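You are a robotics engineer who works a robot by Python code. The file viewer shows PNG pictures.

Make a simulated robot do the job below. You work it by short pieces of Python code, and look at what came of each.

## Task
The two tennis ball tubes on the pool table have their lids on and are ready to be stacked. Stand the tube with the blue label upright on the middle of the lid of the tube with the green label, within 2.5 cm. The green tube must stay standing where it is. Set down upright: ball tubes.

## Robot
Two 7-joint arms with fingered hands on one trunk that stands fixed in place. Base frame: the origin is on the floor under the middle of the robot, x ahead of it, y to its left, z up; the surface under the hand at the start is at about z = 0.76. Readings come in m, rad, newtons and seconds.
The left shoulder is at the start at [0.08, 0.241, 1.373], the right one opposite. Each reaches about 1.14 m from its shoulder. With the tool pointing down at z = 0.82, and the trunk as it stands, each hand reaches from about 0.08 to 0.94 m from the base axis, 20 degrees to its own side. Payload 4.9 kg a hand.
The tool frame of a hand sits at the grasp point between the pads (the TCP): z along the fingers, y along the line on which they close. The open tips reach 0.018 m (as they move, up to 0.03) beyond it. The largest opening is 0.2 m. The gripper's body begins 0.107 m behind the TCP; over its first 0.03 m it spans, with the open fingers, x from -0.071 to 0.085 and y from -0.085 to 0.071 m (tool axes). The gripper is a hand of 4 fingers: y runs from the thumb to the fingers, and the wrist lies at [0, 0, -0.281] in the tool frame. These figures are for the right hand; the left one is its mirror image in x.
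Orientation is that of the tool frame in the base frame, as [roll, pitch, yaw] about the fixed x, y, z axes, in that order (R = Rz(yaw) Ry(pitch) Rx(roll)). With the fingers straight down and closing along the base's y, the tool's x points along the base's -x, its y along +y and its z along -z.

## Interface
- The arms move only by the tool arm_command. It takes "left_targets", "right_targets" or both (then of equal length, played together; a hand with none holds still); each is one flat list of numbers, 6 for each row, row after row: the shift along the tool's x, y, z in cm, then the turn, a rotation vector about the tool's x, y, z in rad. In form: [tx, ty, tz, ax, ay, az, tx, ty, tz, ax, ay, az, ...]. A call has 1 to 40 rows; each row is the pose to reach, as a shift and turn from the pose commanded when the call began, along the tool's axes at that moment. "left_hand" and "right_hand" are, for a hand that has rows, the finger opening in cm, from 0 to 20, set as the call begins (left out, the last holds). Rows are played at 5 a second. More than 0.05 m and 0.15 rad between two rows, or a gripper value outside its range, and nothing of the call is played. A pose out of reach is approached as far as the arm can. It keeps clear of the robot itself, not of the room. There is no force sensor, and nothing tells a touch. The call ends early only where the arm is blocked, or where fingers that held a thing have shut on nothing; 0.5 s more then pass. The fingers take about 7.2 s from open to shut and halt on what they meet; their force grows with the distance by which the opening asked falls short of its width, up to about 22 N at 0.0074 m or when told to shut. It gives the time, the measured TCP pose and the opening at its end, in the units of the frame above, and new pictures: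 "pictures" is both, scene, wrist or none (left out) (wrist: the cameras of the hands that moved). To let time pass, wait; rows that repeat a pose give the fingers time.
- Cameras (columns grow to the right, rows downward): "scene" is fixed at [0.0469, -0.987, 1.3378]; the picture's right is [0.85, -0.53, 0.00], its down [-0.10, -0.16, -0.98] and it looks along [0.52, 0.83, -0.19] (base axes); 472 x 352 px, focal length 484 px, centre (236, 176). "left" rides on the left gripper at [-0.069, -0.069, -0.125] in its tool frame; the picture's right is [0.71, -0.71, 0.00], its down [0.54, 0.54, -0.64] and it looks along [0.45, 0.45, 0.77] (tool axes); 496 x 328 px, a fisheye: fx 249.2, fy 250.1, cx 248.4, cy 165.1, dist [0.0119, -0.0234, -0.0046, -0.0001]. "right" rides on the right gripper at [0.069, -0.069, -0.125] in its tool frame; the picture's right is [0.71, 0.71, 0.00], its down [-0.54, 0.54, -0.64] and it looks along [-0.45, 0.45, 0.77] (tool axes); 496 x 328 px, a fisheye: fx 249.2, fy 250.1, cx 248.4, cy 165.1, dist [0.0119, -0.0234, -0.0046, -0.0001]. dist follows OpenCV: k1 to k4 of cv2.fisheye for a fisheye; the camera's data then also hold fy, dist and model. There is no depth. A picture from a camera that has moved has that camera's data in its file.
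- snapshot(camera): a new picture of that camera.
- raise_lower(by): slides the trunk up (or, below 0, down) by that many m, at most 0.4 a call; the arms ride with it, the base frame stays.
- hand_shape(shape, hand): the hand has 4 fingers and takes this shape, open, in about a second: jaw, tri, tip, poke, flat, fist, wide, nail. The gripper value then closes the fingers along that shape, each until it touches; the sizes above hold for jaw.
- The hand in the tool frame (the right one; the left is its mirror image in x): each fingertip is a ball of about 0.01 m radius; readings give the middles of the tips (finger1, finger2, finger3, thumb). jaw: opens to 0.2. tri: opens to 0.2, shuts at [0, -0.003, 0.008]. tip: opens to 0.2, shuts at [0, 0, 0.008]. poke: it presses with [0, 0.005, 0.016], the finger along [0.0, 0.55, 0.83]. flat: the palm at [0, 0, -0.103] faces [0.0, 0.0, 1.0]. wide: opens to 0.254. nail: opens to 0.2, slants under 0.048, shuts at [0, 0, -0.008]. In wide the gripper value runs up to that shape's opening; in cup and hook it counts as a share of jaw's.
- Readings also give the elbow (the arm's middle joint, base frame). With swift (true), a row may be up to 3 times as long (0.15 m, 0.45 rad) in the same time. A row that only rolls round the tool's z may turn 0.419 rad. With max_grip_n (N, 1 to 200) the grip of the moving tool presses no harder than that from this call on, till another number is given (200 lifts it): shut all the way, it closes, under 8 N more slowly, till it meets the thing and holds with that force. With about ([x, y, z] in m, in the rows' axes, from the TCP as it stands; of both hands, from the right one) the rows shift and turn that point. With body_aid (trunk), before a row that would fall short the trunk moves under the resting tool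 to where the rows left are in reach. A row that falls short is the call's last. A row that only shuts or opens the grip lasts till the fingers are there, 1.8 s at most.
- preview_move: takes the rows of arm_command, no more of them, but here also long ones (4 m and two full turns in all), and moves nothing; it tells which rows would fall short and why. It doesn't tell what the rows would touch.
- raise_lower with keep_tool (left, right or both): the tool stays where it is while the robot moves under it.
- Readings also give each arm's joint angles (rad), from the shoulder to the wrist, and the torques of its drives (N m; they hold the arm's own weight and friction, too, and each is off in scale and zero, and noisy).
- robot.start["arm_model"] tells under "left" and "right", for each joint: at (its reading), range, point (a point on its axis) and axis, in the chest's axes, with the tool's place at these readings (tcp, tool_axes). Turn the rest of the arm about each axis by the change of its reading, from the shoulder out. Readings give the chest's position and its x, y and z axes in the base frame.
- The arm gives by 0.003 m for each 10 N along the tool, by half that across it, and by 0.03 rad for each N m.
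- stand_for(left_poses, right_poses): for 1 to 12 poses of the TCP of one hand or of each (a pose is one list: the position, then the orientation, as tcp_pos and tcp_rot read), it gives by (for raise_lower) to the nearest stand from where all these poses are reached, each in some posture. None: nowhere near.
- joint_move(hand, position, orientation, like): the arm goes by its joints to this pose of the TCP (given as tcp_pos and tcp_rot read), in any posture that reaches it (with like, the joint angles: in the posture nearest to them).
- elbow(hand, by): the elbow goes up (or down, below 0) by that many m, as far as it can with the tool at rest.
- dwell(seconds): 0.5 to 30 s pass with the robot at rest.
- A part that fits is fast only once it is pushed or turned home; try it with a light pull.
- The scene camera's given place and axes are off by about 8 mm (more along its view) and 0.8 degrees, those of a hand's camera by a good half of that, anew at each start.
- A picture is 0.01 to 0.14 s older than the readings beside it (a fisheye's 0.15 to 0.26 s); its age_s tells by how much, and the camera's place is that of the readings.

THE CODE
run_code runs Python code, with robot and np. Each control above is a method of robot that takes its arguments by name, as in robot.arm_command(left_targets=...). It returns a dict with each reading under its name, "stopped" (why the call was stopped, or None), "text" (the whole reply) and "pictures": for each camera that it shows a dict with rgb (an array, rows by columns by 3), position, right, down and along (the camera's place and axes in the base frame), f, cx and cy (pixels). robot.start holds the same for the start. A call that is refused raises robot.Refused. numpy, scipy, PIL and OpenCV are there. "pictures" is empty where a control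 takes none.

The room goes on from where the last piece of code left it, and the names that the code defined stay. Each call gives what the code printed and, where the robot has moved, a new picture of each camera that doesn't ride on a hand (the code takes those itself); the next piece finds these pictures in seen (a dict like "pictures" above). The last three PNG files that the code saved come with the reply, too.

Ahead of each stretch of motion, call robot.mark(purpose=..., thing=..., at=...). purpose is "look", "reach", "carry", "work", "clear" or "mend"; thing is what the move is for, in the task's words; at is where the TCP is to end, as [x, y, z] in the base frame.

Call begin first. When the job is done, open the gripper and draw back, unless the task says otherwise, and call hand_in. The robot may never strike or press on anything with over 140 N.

Request:
begin()

```text
The code runs in /workdir/runs/start0.
time_s: 0.0
left_tcp_pos: [0.54, 0.7079, 1.2904]
left_tcp_rot: [3.141, -0.002, -3.14]
left_grip_width: 0.1999
left_shape: jaw
left_fingertips: [[-0.1101, 0.0001, 0.0078], [0.0006, 0.1099, 0.008], [0.1093, 0.0002, 0.0085], [-0.0002, -0.1106, 0.0078]]
left_joint angles: [0.045, 1.833, 1.412, 1.524, -1.824, -1.737, -0.04]
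left_joint torques: [0.74, 32.04, -16.93, -3.75, 0.12, -0.01, 0.09]
left_elbow: [0.5101, 0.301, 1.4944]
right_tcp_pos: [0.7649, -0.3335, 1.304]
right_tcp_rot: [3.141, -0.001, -3.141]
right_grip_width: 0.1997
right_shape: jaw
right_fingertips: [[0.1089, 0.0004, 0.0073], [-0.0001, 0.1094, 0.0082], [-0.1092, -0.0004, 0.0083], [0.0005, -0.1096, 0.0077]]
right_joint angles: [0.754, 1.618, -1.126, 1.379, 1.529, -2.014, -0.946]
right_joint torques: [-0.8, 30.75, 20.28, 1.03, 0.51, -0.25, -0.49]
right_elbow: [0.4326, -0.5187, 1.4116]
trunk travel left (down, up): [-0.391, 0.449]
chest position: [0.0078, 0.0003, 1.3747]
chest axes: [[1.0, 0.0, -0.0053], [0.0, 1.0, -0.0001], [0.0053, 0.0001, 1.0]]
at 0 s; pictures: scene
```

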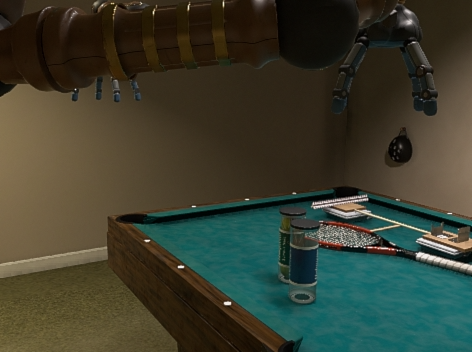

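```python
from PIL import Image
import json
print(robot.start.keys())
print(json.dumps(robot.start["arm_model"],default=str))
P={}
for c in ["scene","left","right"]:
    r=robot.snapshot(camera=c)
    p=r["pictures"][c]; P[c]=p
    print(c,{k:v for k,v in p.items() if k!="rgb"})
    im=Image.fromarray(p["rgb"]); im.resize((im.width*3,im.height*3),Image.LANCZOS).save(c+".png")
```

```text
dict_keys(['stopped', 'text', 'time_s', 'left_tcp_pos', 'left_tcp_rot', 'left_grip_width', 'left_shape', 'left_fingertips', 'left_joint angles', 'left_joint torques', 'left_elbow', 'right_tcp_pos', 'right_tcp_rot', 'right_grip_width', 'right_shape', 'right_fingertips', 'right_joint angles', 'right_joint torques', 'right_elbow', 'trunk travel left (down, up)', 'chest position', 'chest axes', 'pictures', 'arm_model'])
{"left": {"at": [0.04468, 1.8326, 1.41232, 1.52402, -1.82404, -1.73608, -0.03979], "range": [[-1.8675, 1.8675], [-1.15192, 2.16421], [-2.56563, 2.56563], [0.03491, 2.56563], [-2.86234, 2.86234], [-2.00713, 2.00713], [-3.00197, 3.00197]], "point": [[0.0721, 0.2408, 0.1109], [0.0727, 0.2408, 0.0006], [0.202, 0.2466, 0.036], [0.5, 0.3008, 0.1249], [0.5347, 0.4309, 0.1572], [0.5234, 0.7075, 0.2033], [0.524, 0.7075, 0.1333]], "axis": [[-0.0053, -0.0001, 1.0], [0.0446, -0.999, 0.0001], [-0.9636, -0.0431, -0.2639], [-0.2533, -0.1691, 0.9525], [0.0405, -0.9856, -0.1643], [0.9992, 0.0394, 0.0097], [-0.0097, -0.0001, 1.0]], "slides": [false, false, false, false, false, false, false], "tcp": [0.5261, 0.7075, -0.0774], "tool_axes": [[-1.0, 0.0004, -0.0097], [0.0004, 1.0, 0.0001], [0.0097, 0.0001, -1.0]]}, "right": {"at": [0.75381, 1.61844, -1.12574, 1.37846, 1.52856, -2.01411, -0.94527], "range": [[-1.8675, 1.8675], [-1.15192, 2.16421], [-2.56563, 2.56563], [0.03491, 2.56563], [-2.86234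, 2.86234], [-2.00713, 2.00713], [-3.00197, 3.00197]], "point": [[0.0721, -0.2411, 0.1108], [0.0727, -0.2411, 0.0005], [0.1703, -0.3328, 0.0074], [0.4231, -0.519, 0.0414], [0.5442, -0.4823, 0.0976], [0.7487, -0.3338, 0.2197], [0.7493, -0.3338, 0.1497]], "axis": [[0.0053, 0.0001, -1.0], [-0.6844, -0.7291, -0.0037], [0.728, -0.6837, 0.0514], [-0.3307, -0.2845, 0.8998], [0.7287, 0.5289, 0.4351], [0.5852, -0.8109, 0.0057], [0.0089, -0.0006, -1.0]], "slides": [false, false, false, false, false, false, false], "tcp": [0.7512, -0.334, -0.061], "tool_axes": [[-1.0, 0.0003, -0.0089], [0.0003, 1.0, -0.0006], [0.0089, -0.0006, -1.0]]}}
scene {'position': array([ 0.0469, -0.987 ,  1.3378]), 'right': array([ 0.8488, -0.5288,  0.    ]), 'down': array([-0.0995, -0.1598, -0.9821]), 'along': array([ 0.5193,  0.8336, -0.1882]), 'f': 483.6, 'cx': 236.0, 'cy': 176.0, 'age_s': 0.028}
left {'position': array([0.6089, 0.6398, 1.4152]), 'right': array([-0.7084, -0.7058,  0.0014]), 'down': array([-0.5398,  0.5431,  0.6431]), 'along': array([-0.4547,  0.4548, -0.7658]), 'f': 249.2, 'cx': 248.4, 'cy': 165.1, 'fy': 250.1, 'dist': array([ 0.0119, -0.0234, -0.0046, -0.0001]), 'model': 'fisheye', 'age_s': 0.212}
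right {'position': array([ 0.6945, -0.4033,  1.4281]), 'right': array([-0.7075,  0.7067,  0.0013]), 'down': array([0.542 , 0.5414, 0.6428]), 'along': array([ 0.4536,  0.4555, -0.766 ]), 'f': 249.2, 'cx': 248.4, 'cy': 165.1, 'fy': 250.1, 'dist': array([ 0.0119, -0.0234, -0.0046, -0.0001]), 'model': 'fisheye', 'age_s': 0.23}
at 0 s; pictures: scene.png, left.png, right.png
```

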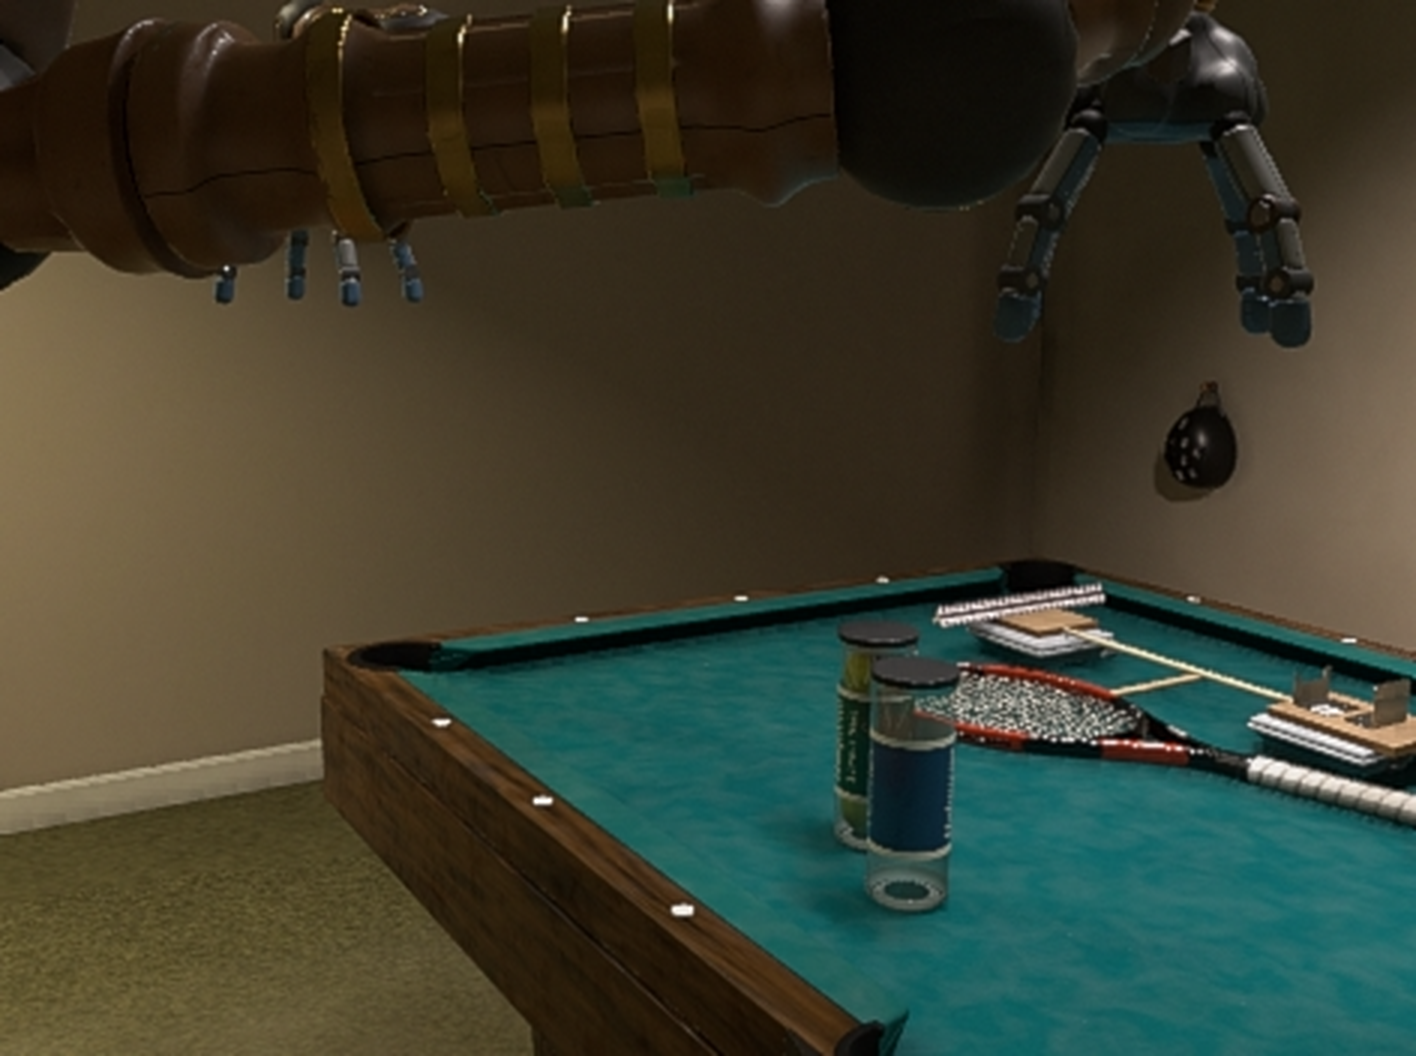

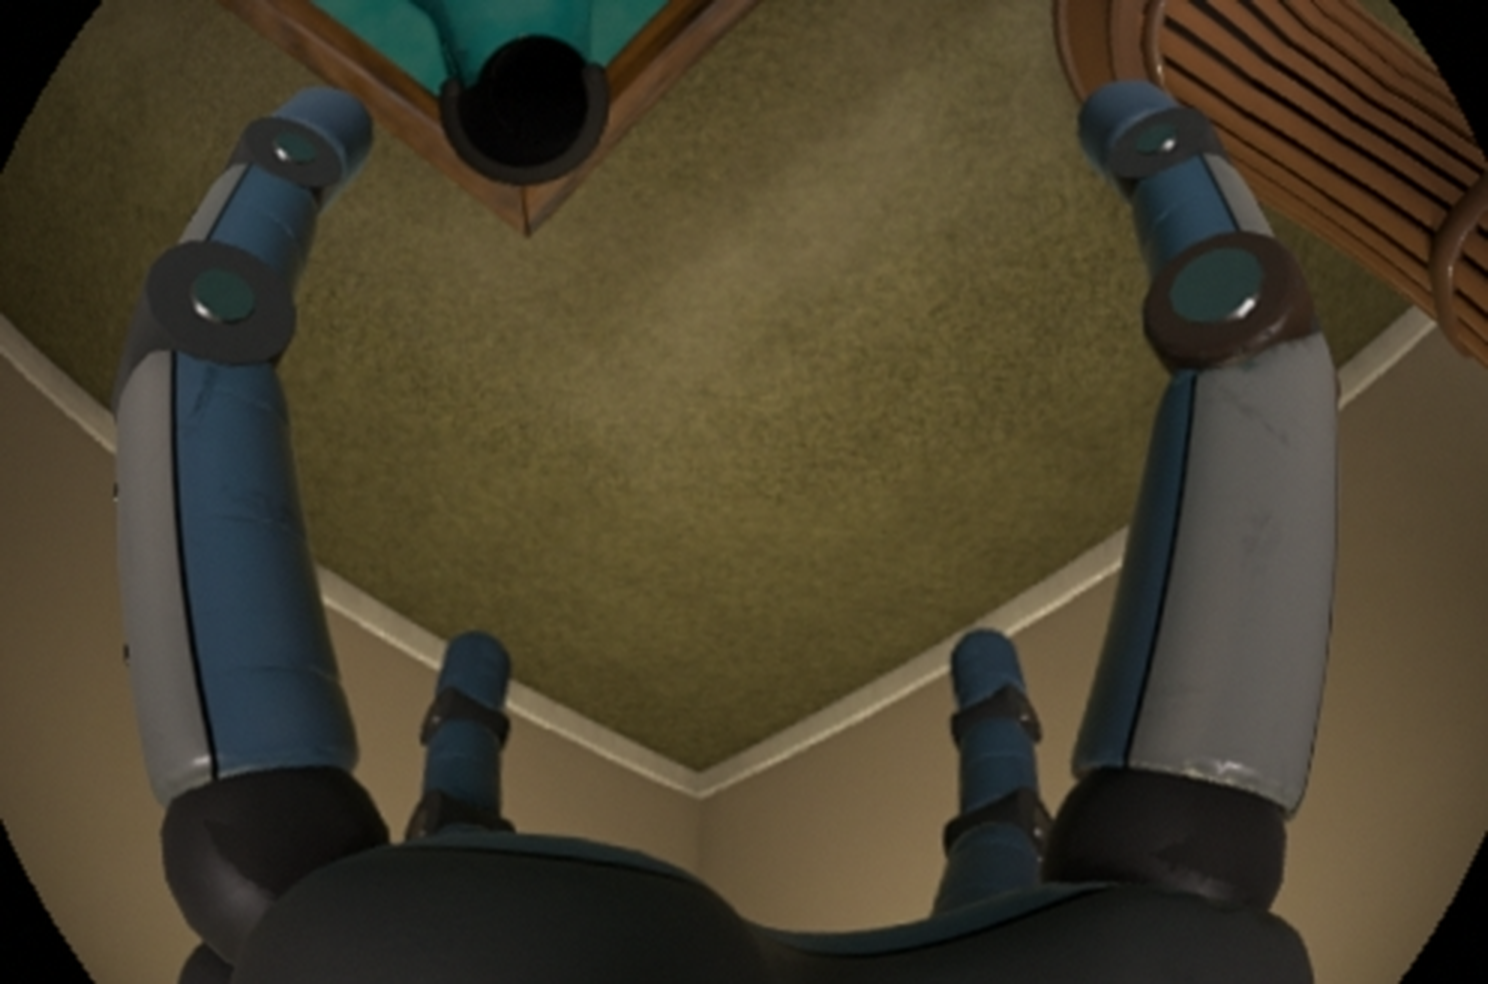

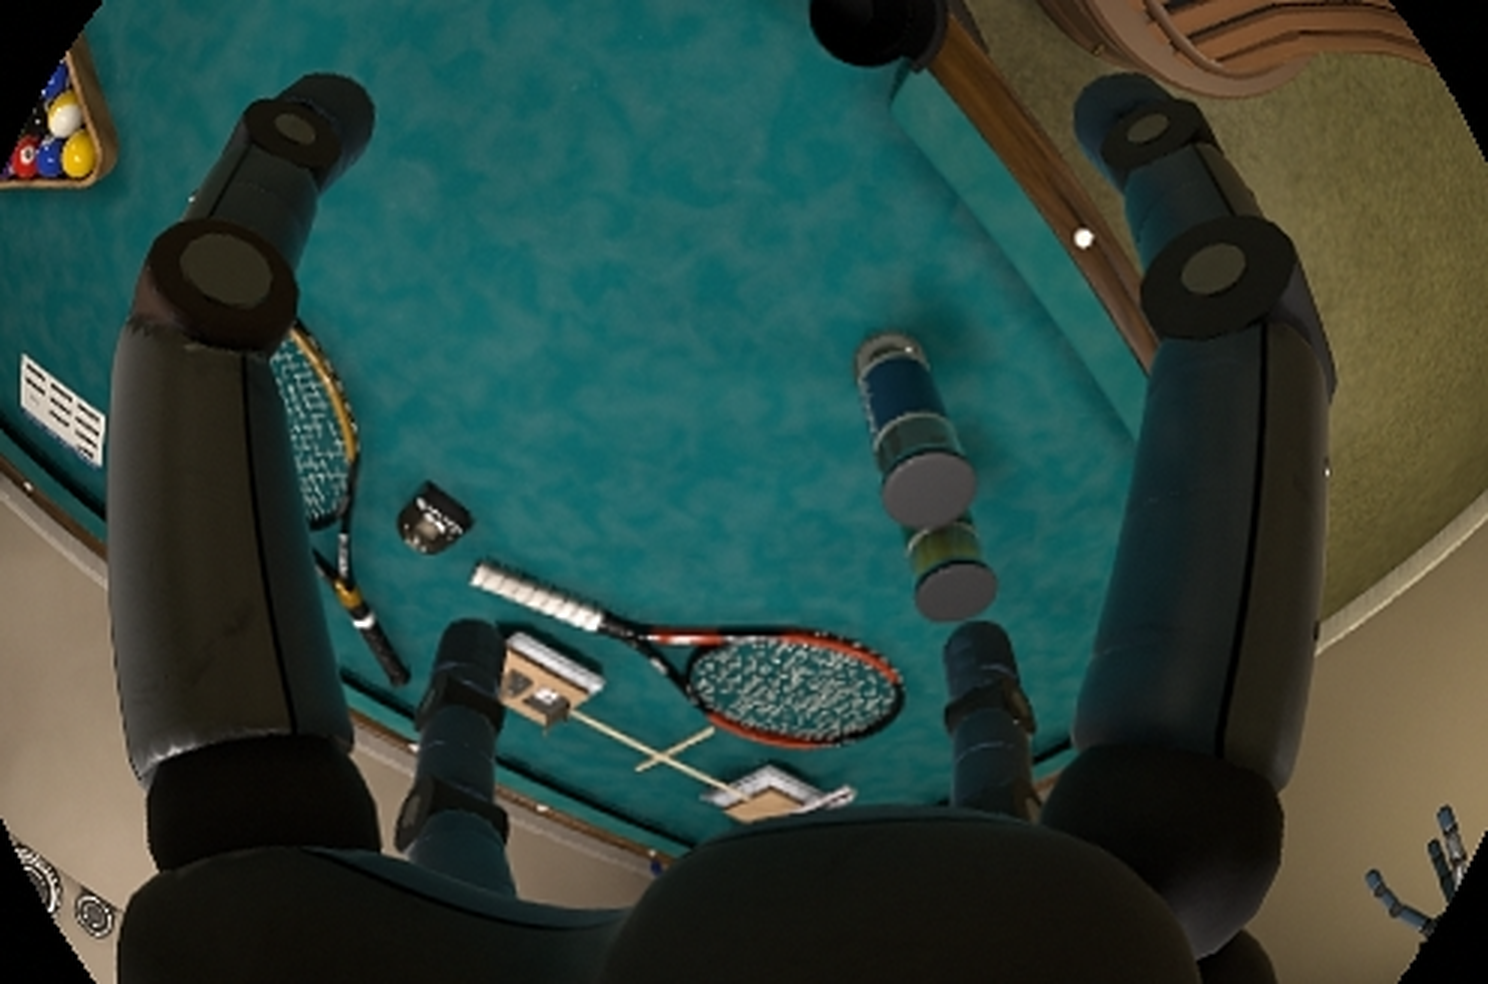

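```python
import cv2
from scipy.spatial.transform import Rotation as Rot
from scipy.optimize import least_squares
def ray(p,u,v):
    if p.get("model")=="fisheye":
        x=(u-p["cx"])/p["f"]; y=(v-p["cy"])/p["fy"]; td=np.hypot(x,y); k=p["dist"]; t=td
        for _ in range(30):
            t-= (t*(1+k[0]*t**2+k[1]*t**4+k[2]*t**6+k[3]*t**8)-td)/(1+3*k[0]*t**2+5*k[1]*t**4+7*k[2]*t**6+9*k[3]*t**8)
        d=np.array([np.sin(t)*x/td,np.sin(t)*y/td,np.cos(t)])
    else:
        d=np.array([(u-p["cx"])/p["f"],(v-p["cy"])/p["f"],1.]); d/=np.linalg.norm(d)
    return np.array(p["position"]), d[0]*np.array(p["right"])+d[1]*np.array(p["down"])+d[2]*np.array(p["along"])
def proj(p,X):
    X=np.atleast_2d(X)-np.array(p["position"]); x=X@p["right"]; y=X@p["down"]; z=X@p["along"]
    if p.get("model")=="fisheye":
        r=np.hypot(x,y); t=np.arctan2(r,z); k=p["dist"]; td=t*(1+k[0]*t**2+k[1]*t**4+k[2]*t**6+k[3]*t**8)
        return np.c_[p["cx"]+p["f"]*td*x/r,p["cy"]+p["fy"]*td*y/r]
    return np.c_[p["cx"]+p["f"]*x/z,p["cy"]+p["f"]*y/z]
def onz(p,u,v,z):
    o,d=ray(p,u,v); return o+d*(z-o[2])/d[2]
def tri(rs):
    A=np.zeros((3,3));b=np.zeros(3)
    for o,d in rs:
        M=np.eye(3)-np.outer(d,d);A+=M;b+=M@o
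    X=np.linalg.solve(A,b)
    return X,[np.linalg.norm(np.cross(X-o,d)) for o,d in rs]
def crop(p,box,s,name,gain=1.0,pts=None):
    im=Image.fromarray(np.clip(p["rgb"]*gain,0,255).astype(np.uint8)).crop(box); im=im.resize((im.width*s,im.height*s),Image.BICUBIC)
    a=np.array(im)
    if pts is not None:
        for q in pts:
            cv2.circle(a,(int(round((q[0]-box[0])*s)),int(round((q[1]-box[1])*s))),1,(255,0,0),-1)
    Image.fromarray(a).save(name)
S,Rr=P["scene"],P["right"]
print("blue lid",tri([ray(S,916/3,670/3),ray(Rr,929/3,490/3)]))
print("green lid",tri([ray(S,878/3,632/3),ray(Rr,956/3,593/3)]))
print("blue base",tri([ray(S,906/3,889/3),ray(Rr,890/3,365/3)]))
print(onz(S,906/3,889/3,.76),onz(Rr,890/3,365/3,.76),onz(S,873/3,832/3,.76))
crop(S,(260,195,340,315),9,"a.png",1.6)
crop(Rr,(265,100,355,220),9,"b.png",1.6)
```

```text
blue lid (array([ 0.85589688, -0.03374506,  0.97355067]), [np.float64(0.001505665950462886), np.float64(0.0015062215125650983)])
green lid (array([0.90954521, 0.08682007, 0.97330797]), [np.float64(0.001178898688694236), np.float64(0.0011796856623260052)])
blue base (array([ 0.85910678, -0.02598508,  0.76223488]), [np.float64(0.0005394584769427688), np.float64(0.0005421886494408004)])
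[ 0.86220328 -0.02304963  0.76      ] [ 0.85946261 -0.02416302  0.76      ] [0.91946899 0.09820224 0.76      ]
at 0 s; pictures: a.png, b.png
```

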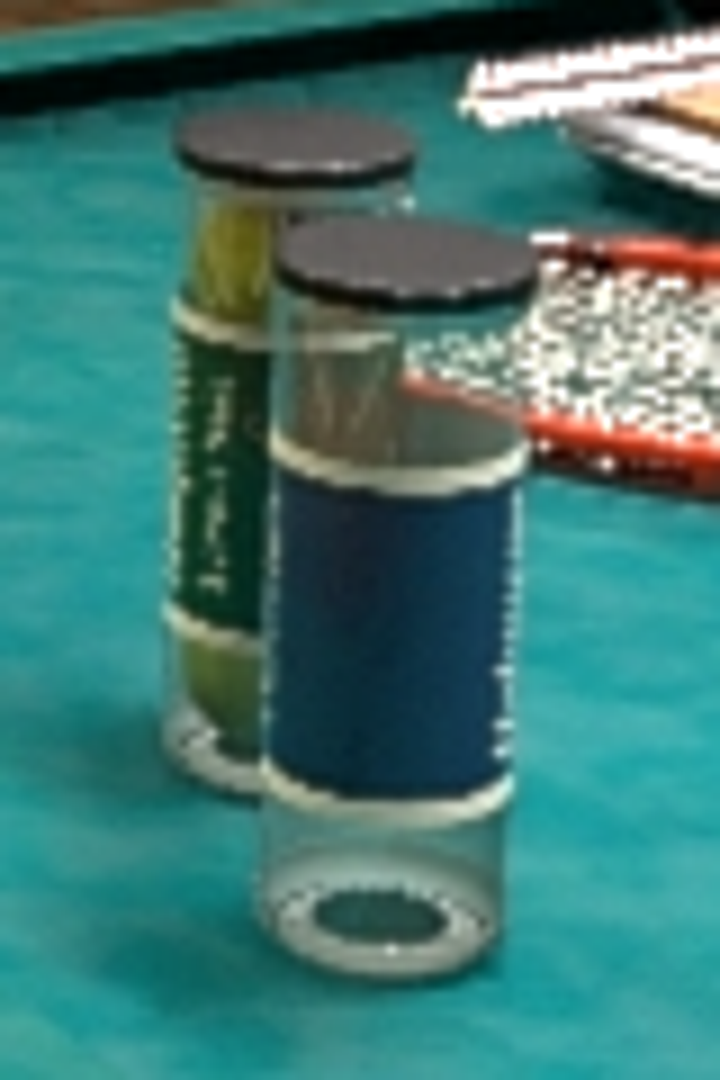

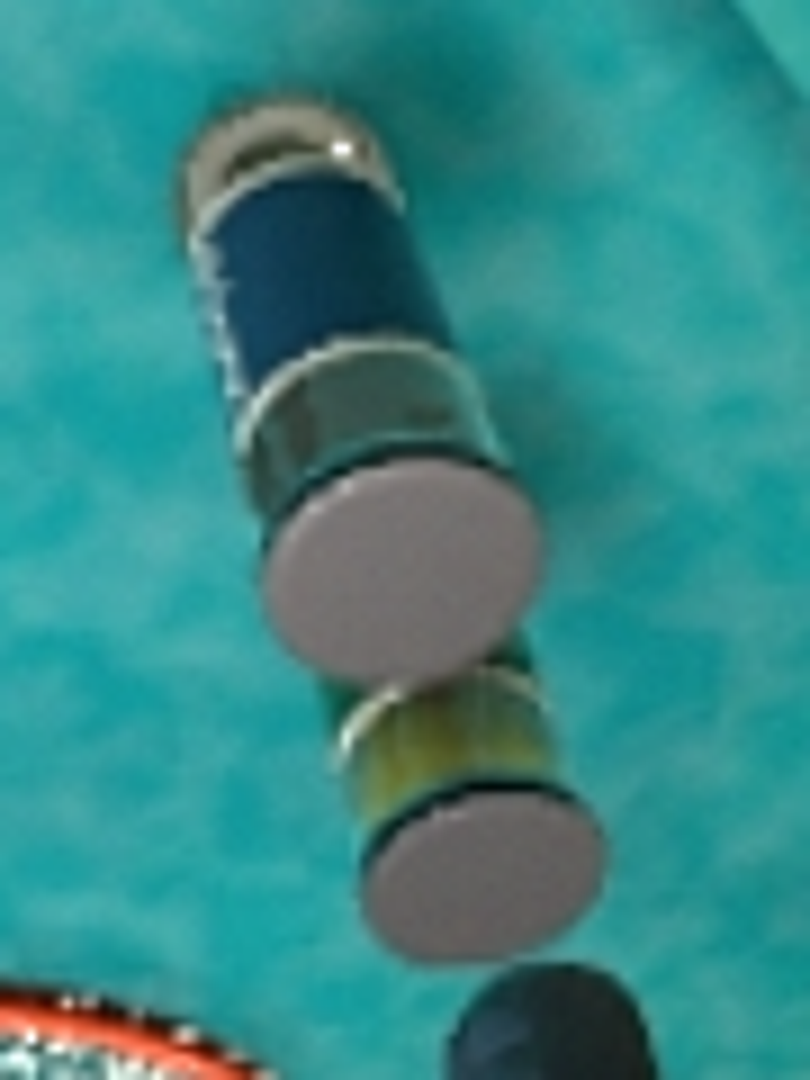

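```python
def Rdown(yaw): return Rot.from_euler('z',yaw,degrees=True)*Rot.from_matrix(np.diag([-1.,1,-1]))
def rows_from(p0,R0,poses):
    out=[]
    for p,R in poses:
        out+=list(R0.inv().apply(np.array(p)-p0)*100)+list((R0.inv()*R).as_rotvec())
    return [float(x) for x in out]
st=robot.start
for hand in ["left","right"]:
    p0=np.array(st[hand+"_tcp_pos"]); R0=Rot.from_euler('xyz',st[hand+"_tcp_rot"])
    R=Rdown(21)
    poses=[([.857,-.031,1.05],R),([.857,-.031,.93],R),([.857,-.031,1.17],R),([.911,.088,1.17],R),([.911,.088,1.14],R),([.911,.088,1.25],R)]
    r=robot.preview_move(**{hand+"_targets":rows_from(p0,R0,poses)})
    print(hand,r["text"])
# lid sizes
for u,v in [(273,258),(540,265),(175,142),(415,148)]:
    print(onz(S,260+u/9,195+v/9,.9735))
for u,v in [(265,590),(545,545),(425,458),(385,685),(362,900),(607,855),(510,790),(455,965)]:
    print(onz(Rr,265+u/9,100+v/9,.9735))
```

```text
left every row is in reach
left fingertips at the last pose, as now bent (base frame): [[1.011, 0.126, 1.244], [0.869, 0.19, 1.243], [0.806, 0.048, 1.243], [0.948, -0.016, 1.243]]
right right hand would fall short: row 4, 5, 6 (row 4: the arm is stretched; short by 0.048 m and 0.0 rad; no clear posture reaches the last pose from here; it does with the tool turned by [0.192, -0.489, 0.0] rad about the base axes; with body_aid the robot looks for a place from which the rows are in reach)
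right fingertips at the last pose, as now bent (base frame): [[0.808, 0.049, 1.242], [0.871, 0.189, 1.242], [1.012, 0.127, 1.242], [0.949, -0.015, 1.242]]
[ 0.82005029 -0.01753734  0.9735    ]
[ 0.88177656 -0.06444412  0.9735    ]
[0.87507064 0.10325648 0.9735    ]
[0.93610385 0.05644685 0.9735    ]
[ 0.88620272 -0.05337241  0.9735    ]
[ 0.82153087 -0.0109119   0.9735    ]
[ 0.82853617 -0.05844666  0.9735    ]
[ 0.88333894 -0.00137888  0.9735    ]
[0.94132429 0.06745093 0.9735    ]
[0.87505193 0.10865931 0.9735    ]
[0.88117159 0.0610088  0.9735    ]
[0.93848807 0.11598653 0.9735    ]
at 0 s; pictures: scene
```

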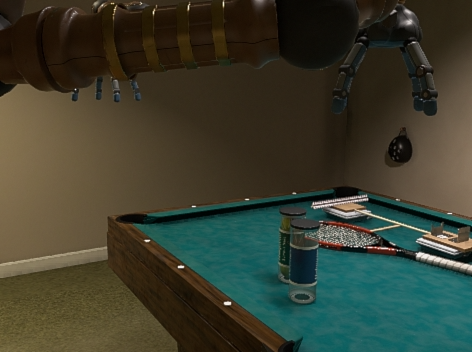

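```python
cmd_p=np.array(st["left_tcp_pos"]); cmd_R=Rot.from_euler('xyz',st["left_tcp_rot"])
def show(r):
    for k in ["stopped","time_s","left_tcp_pos","left_tcp_rot","left_grip_width","left_fingertips","left_joint angles","left_joint torques","chest position"]:
        print(k,r.get(k))
def go(poses,**kw):
    global cmd_p,cmd_R
    r=robot.arm_command(left_targets=rows_from(cmd_p,cmd_R,poses),**kw)
    cmd_p=np.array(poses[-1][0],float); cmd_R=poses[-1][1]
    show(r); return r
RG=Rdown(21)
goal=np.array([.856,-.031,1.03])
c0=cmd_p.copy(); c1=np.array([.68,.42,1.22]); c2=np.array([.85,-.031,1.19])
T=np.linspace(0,1,400)[:,None]
B=(1-T)**3*c0+3*(1-T)**2*T*c1+3*(1-T)*T**2*c2+T**3*goal
L=np.r_[0,np.cumsum(np.linalg.norm(np.diff(B,axis=0),axis=1))]
w=np.r_[.3,.6,.85,np.ones(16),.85,.65,.45,.25]; s=np.cumsum(w)/w.sum()
dR=(cmd_R.inv()*RG).as_rotvec()
poses=[(np.array([np.interp(si*L[-1],L,B[:,k]) for k in range(3)]),cmd_R*Rot.from_rotvec(dR*si)) for si in s]
print(L[-1],L[-1]/w.sum()); print(np.round([p for p,_ in poses][-9:],3))
pv=robot.preview_move(left_targets=rows_from(cmd_p,cmd_R,poses)); print(pv["text"])
if "every row is in reach" in pv["text"]:
    robot.mark(purpose="reach",thing="tube with the blue label",at=goal.tolist())
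    r=go(poses,left_hand=13,pictures="both")
    L1=robot.snapshot(camera="left")["pictures"]["left"]; S1=robot.snapshot(camera="scene")["pictures"]["scene"]; R1=robot.snapshot(camera="right")["pictures"]["right"]
    crop(L1,(0,0,496,328),3,"left.png",1.3); crop(S1,(200,80,420,330),5,"scene.png",1.5); crop(R1,(0,0,496,328),3,"right.png",1.3)
```

```text
0.8763546635150827 0.043927552055893875
[[ 0.775  0.164  1.176]
 [ 0.791  0.125  1.163]
 [ 0.807  0.086  1.149]
 [ 0.822  0.049  1.131]
 [ 0.836  0.014  1.109]
 [ 0.847 -0.011  1.084]
 [ 0.853 -0.025  1.06 ]
 [ 0.855 -0.03   1.041]
 [ 0.856 -0.031  1.03 ]]
every row is in reach
left fingertips at the last pose, as now bent (base frame): [[0.956, 0.007, 1.024], [0.814, 0.071, 1.023], [0.751, -0.071, 1.023], [0.893, -0.135, 1.023]]
stopped None
time_s 5.8
left_tcp_pos [0.8523, -0.0311, 1.0332]
left_tcp_rot [3.141, 0.002, -2.783]
left_grip_width 0.1305
left_fingertips [[-0.0742, -0.0001, 0.008], [0.0007, 0.0742, 0.008], [0.074, 0.0002, 0.0082], [0.0002, -0.0747, 0.0088]]
left_joint angles [-0.761, 1.471, 1.517, 0.883, -1.457, -1.543, 1.812]
left_joint torques [0.78, 40.5, -13.12, -0.2, 0.18, -0.11, 0.07]
chest position [0.008, -0.0041, 1.3727]
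at 6 s; pictures: scene, left.png, scene.png, right.png
```

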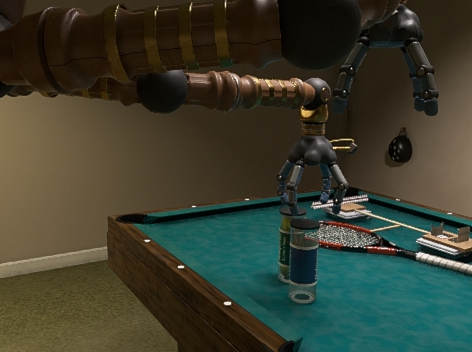

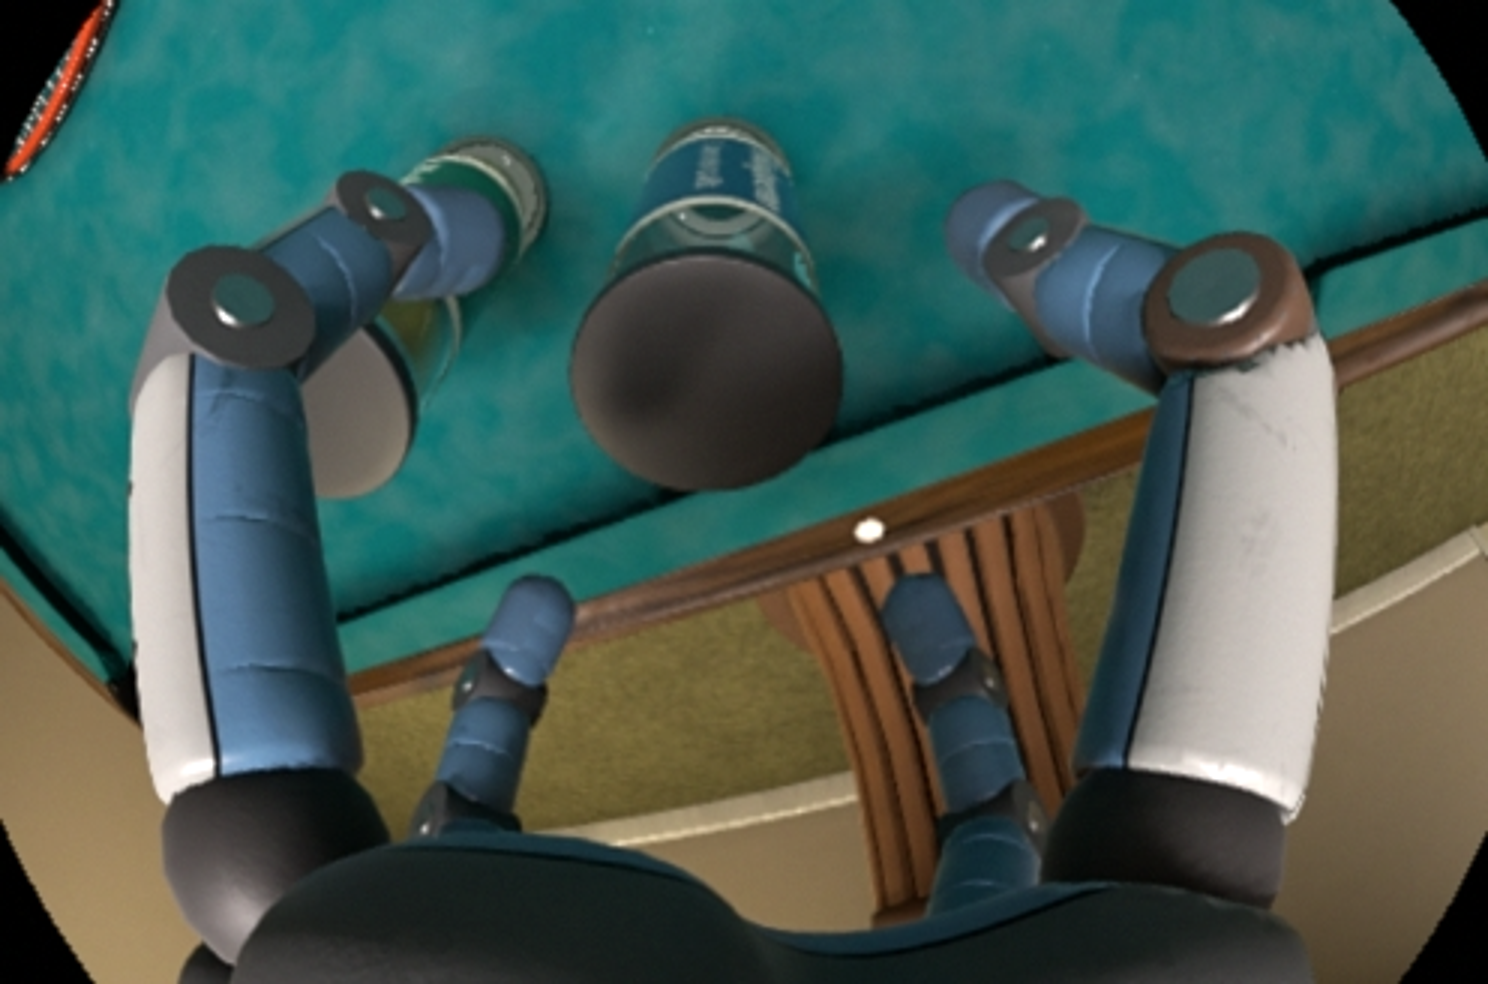

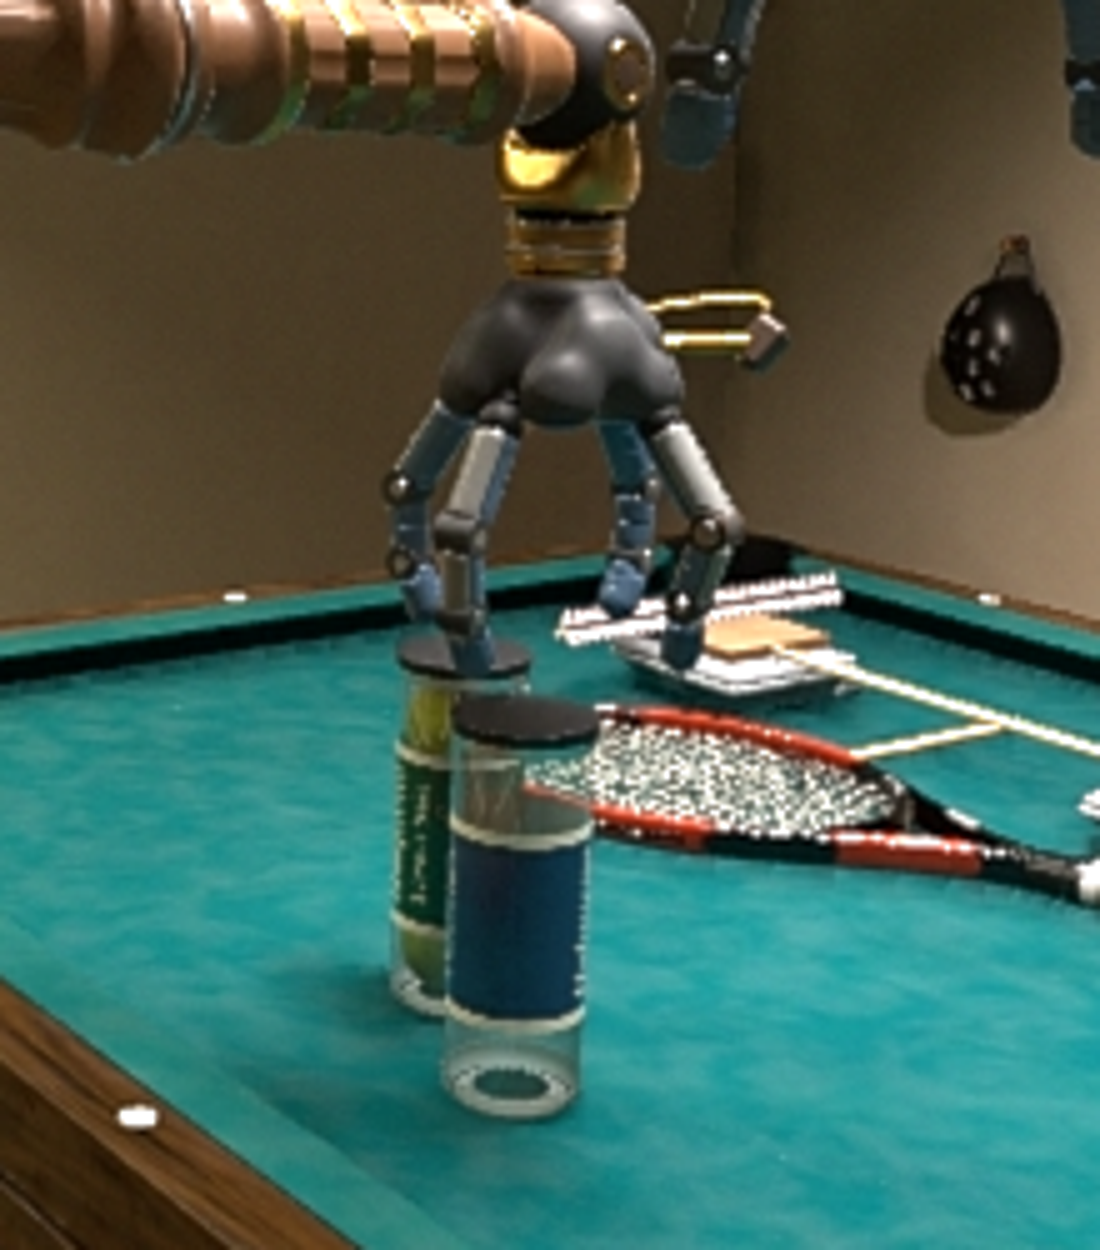

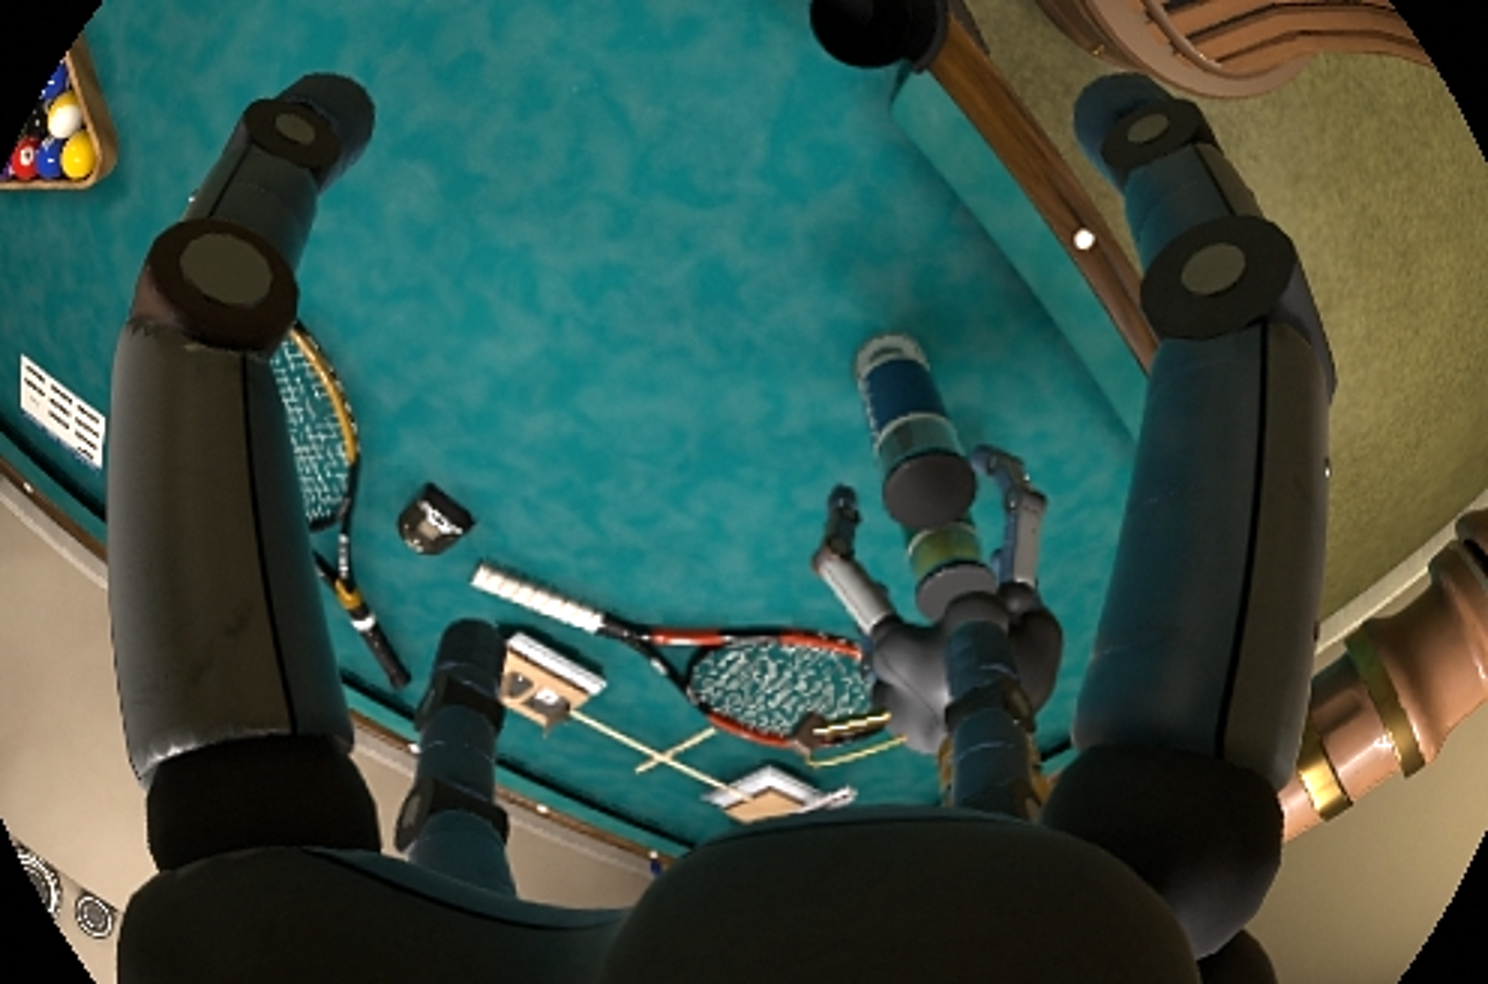

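```python
r1=r
def tips(r,h="left"):
    return np.array(r[h+"_tcp_pos"])+Rot.from_euler('xyz',r[h+"_tcp_rot"]).apply(np.array(r[h+"_fingertips"]))
T1=tips(r1)
print(proj(L1,T1)*3); print((proj(S1,T1)-[200,80])*5); print(proj(R1,T1)*3)
print(proj(S,tips(st,"right"))*3,proj(S,tips(st,"left"))*3,proj(Rr,tips(st,"right"))*3)
print(L1["position"],R1["position"],r1["right_tcp_pos"])
crop(L1,(90,30,295,175),7,"a.png",1.4)
crop(S1,(265,170,355,250),12,"b.png",1.8)
```

```text
[[ 476.19874561  234.60947558]
 [ 558.71954133  611.88256102]
 [ 941.07572003  609.82487969]
 [1028.92476015  234.48521279]]
[[585.71433493 594.21970658]
 [398.13175975 600.48462953]
 [444.18255154 649.89821033]
 [646.72618679 644.32850303]]
[[ 896.38330059  596.22660931]
 [1021.73204723  561.19514983]
 [1005.47735704  463.35196171]
 [ 864.09226798  502.35700968]]
[[ 993.87942173  319.6073811 ]
 [1002.00276366  310.86073897]
 [1235.02919318  313.43794695]
 [1267.27878719  323.57680363]] [[386.86905322 297.044847  ]
 [268.38279786 296.06822889]
 [197.90506192 300.58893829]
 [325.10236493 301.33625846]] [[1152.29953048  136.57458563]
 [ 997.60474763  661.18791678]
 [ 487.89940329  659.78528162]
 [ 333.06656462  131.65262   ]]
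[ 0.9424 -0.0704  1.1565] [ 0.6951 -0.4044  1.4276] [0.7654, -0.3358, 1.3035]
at 6 s; pictures: a.png, b.png
```

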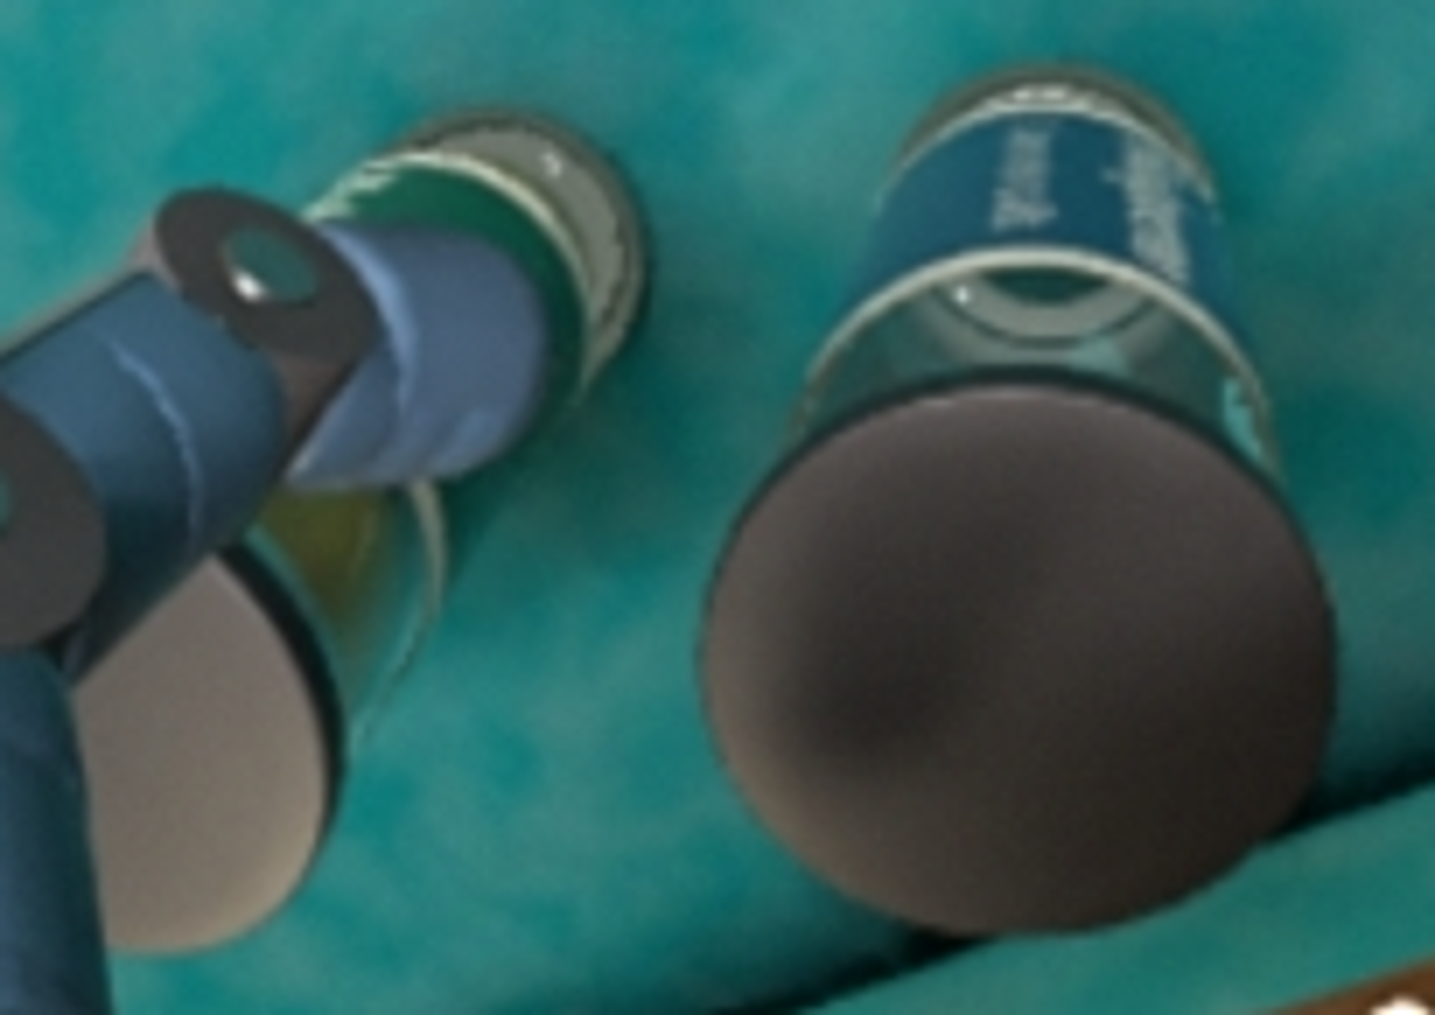

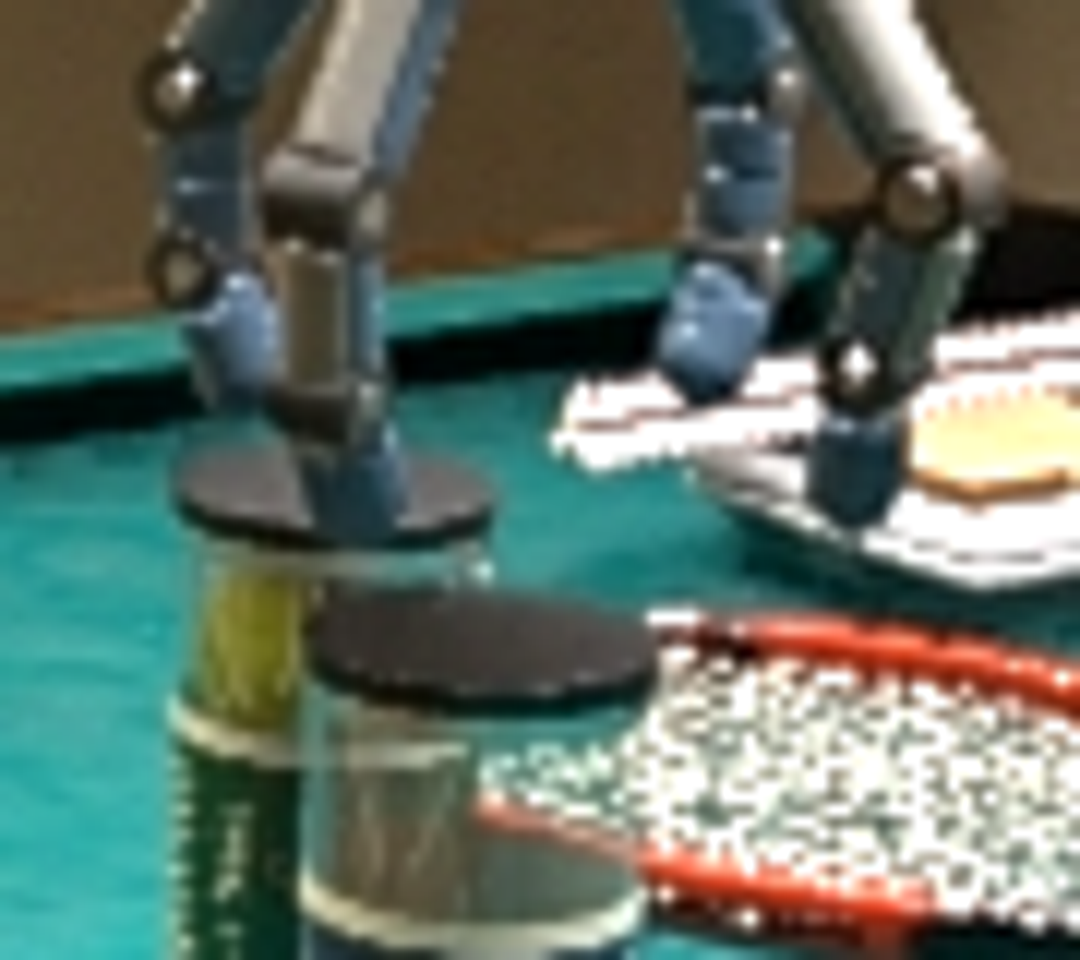

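```python
def adj(p,d):
    q=dict(p); M=np.c_[p["right"],p["down"],p["along"]]
    q["position"]=np.array(p["position"])+M@d[:3]; M2=M@Rot.from_rotvec(d[3:]).as_matrix()
    q["right"],q["down"],q["along"]=M2.T; return q
def px(l,o=(0,0),s=3): return np.array(l,float)/s+np.array(o)
known=[ # cam, picture, world points, pixels, sigma
 (0,S1,T1,px([(706,358),(248,370),(358,495),(855,482)],(265,170),12),.7),
 (0,S,tips(st,"right")[[0,2,3]],px([(1013,322),(1259,315),(1291,327)]),.8),
 (0,S,tips(st,"left"),px([(414,294),(296,291),(224,294),(350,297)]),.8),
 (1,L1,T1,px([(455,238),(540,609),(917,606),(997,233)]),2.5),
 (2,R1,T1[2:],px([(985,460),(841,498)]),1.),
 (2,Rr,tips(st,"right"),px([(1125,123),(978,654),(470,652),(324,123)]),2.5)]
rims=[ # cam, picture, tube, level, pixels, sigma(m)
 (1,L1,0,1,px([(707,660),(760,497),(870,415),(1030,385),(1180,425),(1290,530),(1336,680),(1290,825),(1170,905),(1040,935),(880,900),(760,805)],(90,30),7),.0007),
 (1,L1,1,1,px([(215,558),(275,630),(315,720),(325,790),(300,880),(240,935),(160,953)],(90,30),7),.001),
 (1,L1,0,0,px([(915,130),(975,80),(1055,62),(1135,85),(1190,140)],(90,30),7),.002),
 (1,L1,1,0,px([(420,125),(500,106),(580,135),(635,200),(648,270),(625,345)],(90,30),7),.002),
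 (2,Rr,0,1,px([(265,590),(545,545),(425,458),(385,685),(310,500),(500,635)],(265,100),9),.0015),
 (2,Rr,1,1,px([(362,900),(607,855),(510,790),(455,965)],(265,100),9),.0015),
 (2,Rr,0,0,px([(175,200),(205,125),(285,90),(360,115)],(265,100),9),.003),
 (0,S,0,0,px([(380,982),(300,962),(460,965)],(260,195),9),.004)]
cents=[(0,S,0,1,px([(406,255)],(260,195),9)),(0,S,1,1,px([(295,139)],(260,195),9)),(0,S,0,0,px([(381,922)],(260,195),9))]
def res(x):
    D=x[:18].reshape(3,6); C=x[18:22].reshape(2,2); Z=x[22:24]; Rad=x[24:26]; dot=x[26:29]; o=[]
    for i,(sp,sr) in enumerate([(.008,.012),(.004,.007),(.004,.007)]): o+=list(D[i,:3]/sp)+list(D[i,3:]/sr)
    for c,p,X,U,sg in known: o+=list(((proj(adj(p,D[c]),X)-U)/sg).ravel())
    for c,p,t,l,U,sg in rims:
        q=adj(p,D[c]); o+=[(np.linalg.norm(onz(q,u,v,Z[l])[:2]-C[t])-Rad[l])/sg for u,v in U]
    for c,p,t,l,U in cents: o+=list(((proj(adj(p,D[c]),np.r_[C[t],Z[l]])-U)/.5).ravel())
    for c,p,U in [(0,S,(682,910)),(1,L1,(869,530)),(2,Rr,(1083,238))]: o+=list(((proj(adj(p,D[c]),dot)-px(U))/.5).ravel())
    o.append((Z[0]-.76)/.005)
    return np.array(o)
x0=np.r_[np.zeros(18),.856,-.031,.911,.088,.76,.973,.037,.039,.63,-.05,.8]
f=least_squares(res,x0,loss="soft_l1"); X=f.x; D=X[:18].reshape(3,6)
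np.set_printoptions(precision=4,suppress=True)
print(D); print(X[18:]); print(np.sqrt(np.diag(np.linalg.inv(f.jac.T@f.jac)))[18:]); print(np.round(f.fun,1))
```

```text
[[ 0.0093 -0.      0.0043  0.0001 -0.0208 -0.0118]
 [ 0.0043  0.0014 -0.0025  0.0091  0.0073  0.0035]
 [ 0.002   0.0032 -0.0013  0.0034  0.0195 -0.0019]]
[ 0.8447 -0.0208  0.897   0.1009  0.764   0.9754  0.0368  0.0391  0.6111
 -0.0178  0.8012]
[0.0009 0.001  0.0012 0.0016 0.0018 0.0012 0.001  0.0003 0.0015 0.0019
 0.0019]
[ 1.2 -0.   0.5  0.  -1.7 -1.   1.1  0.3 -0.6  1.3  1.   0.5  0.5  0.8
 -0.3  0.5  2.8 -0.3  0.4  0.3  0.8 -0.1  0.4 -0.6 -0.3  0.2  0.2 -0.3
  0.5  0.9  0.   0.3 -0.6 -0.  -0.3  0.4  0.3  0.8  0.2  0.3  0.   0.4
  0.1  0.5  0.3  0.5  0.   0.4  0.9  0.6  1.8  0.9  0.   0.6 -0.3 -0.1
 -0.3 -0.2 -0.8 -0.1 -0.4  0.5  0.3  0.1 -0.1 -1.2 -0.4  1.9  0.2  0.4
 -0.7 -0.8  0.3 -0.  -0.3 -0.3 -0.1  0.2  0.4  0.4  0.  -0.2 -0.4 -0.6
  0.4  0.1 -0.2  0.   0.2  0.9 -0.2  0.  -0.3  1.1 -0.  -0.4  0.4 -0.
  0.5  0.5 -0.3 -0.7 -0.4  0.3  0.8  0.3 -0.6 -0.6 -0.8 -0.2 -0.7 -0.4
  0.3 -0.2  0.2  0.2  0.1 -0.2  0.6  0.8]
at 6 s; pictures: none, as the robot has not moved
```

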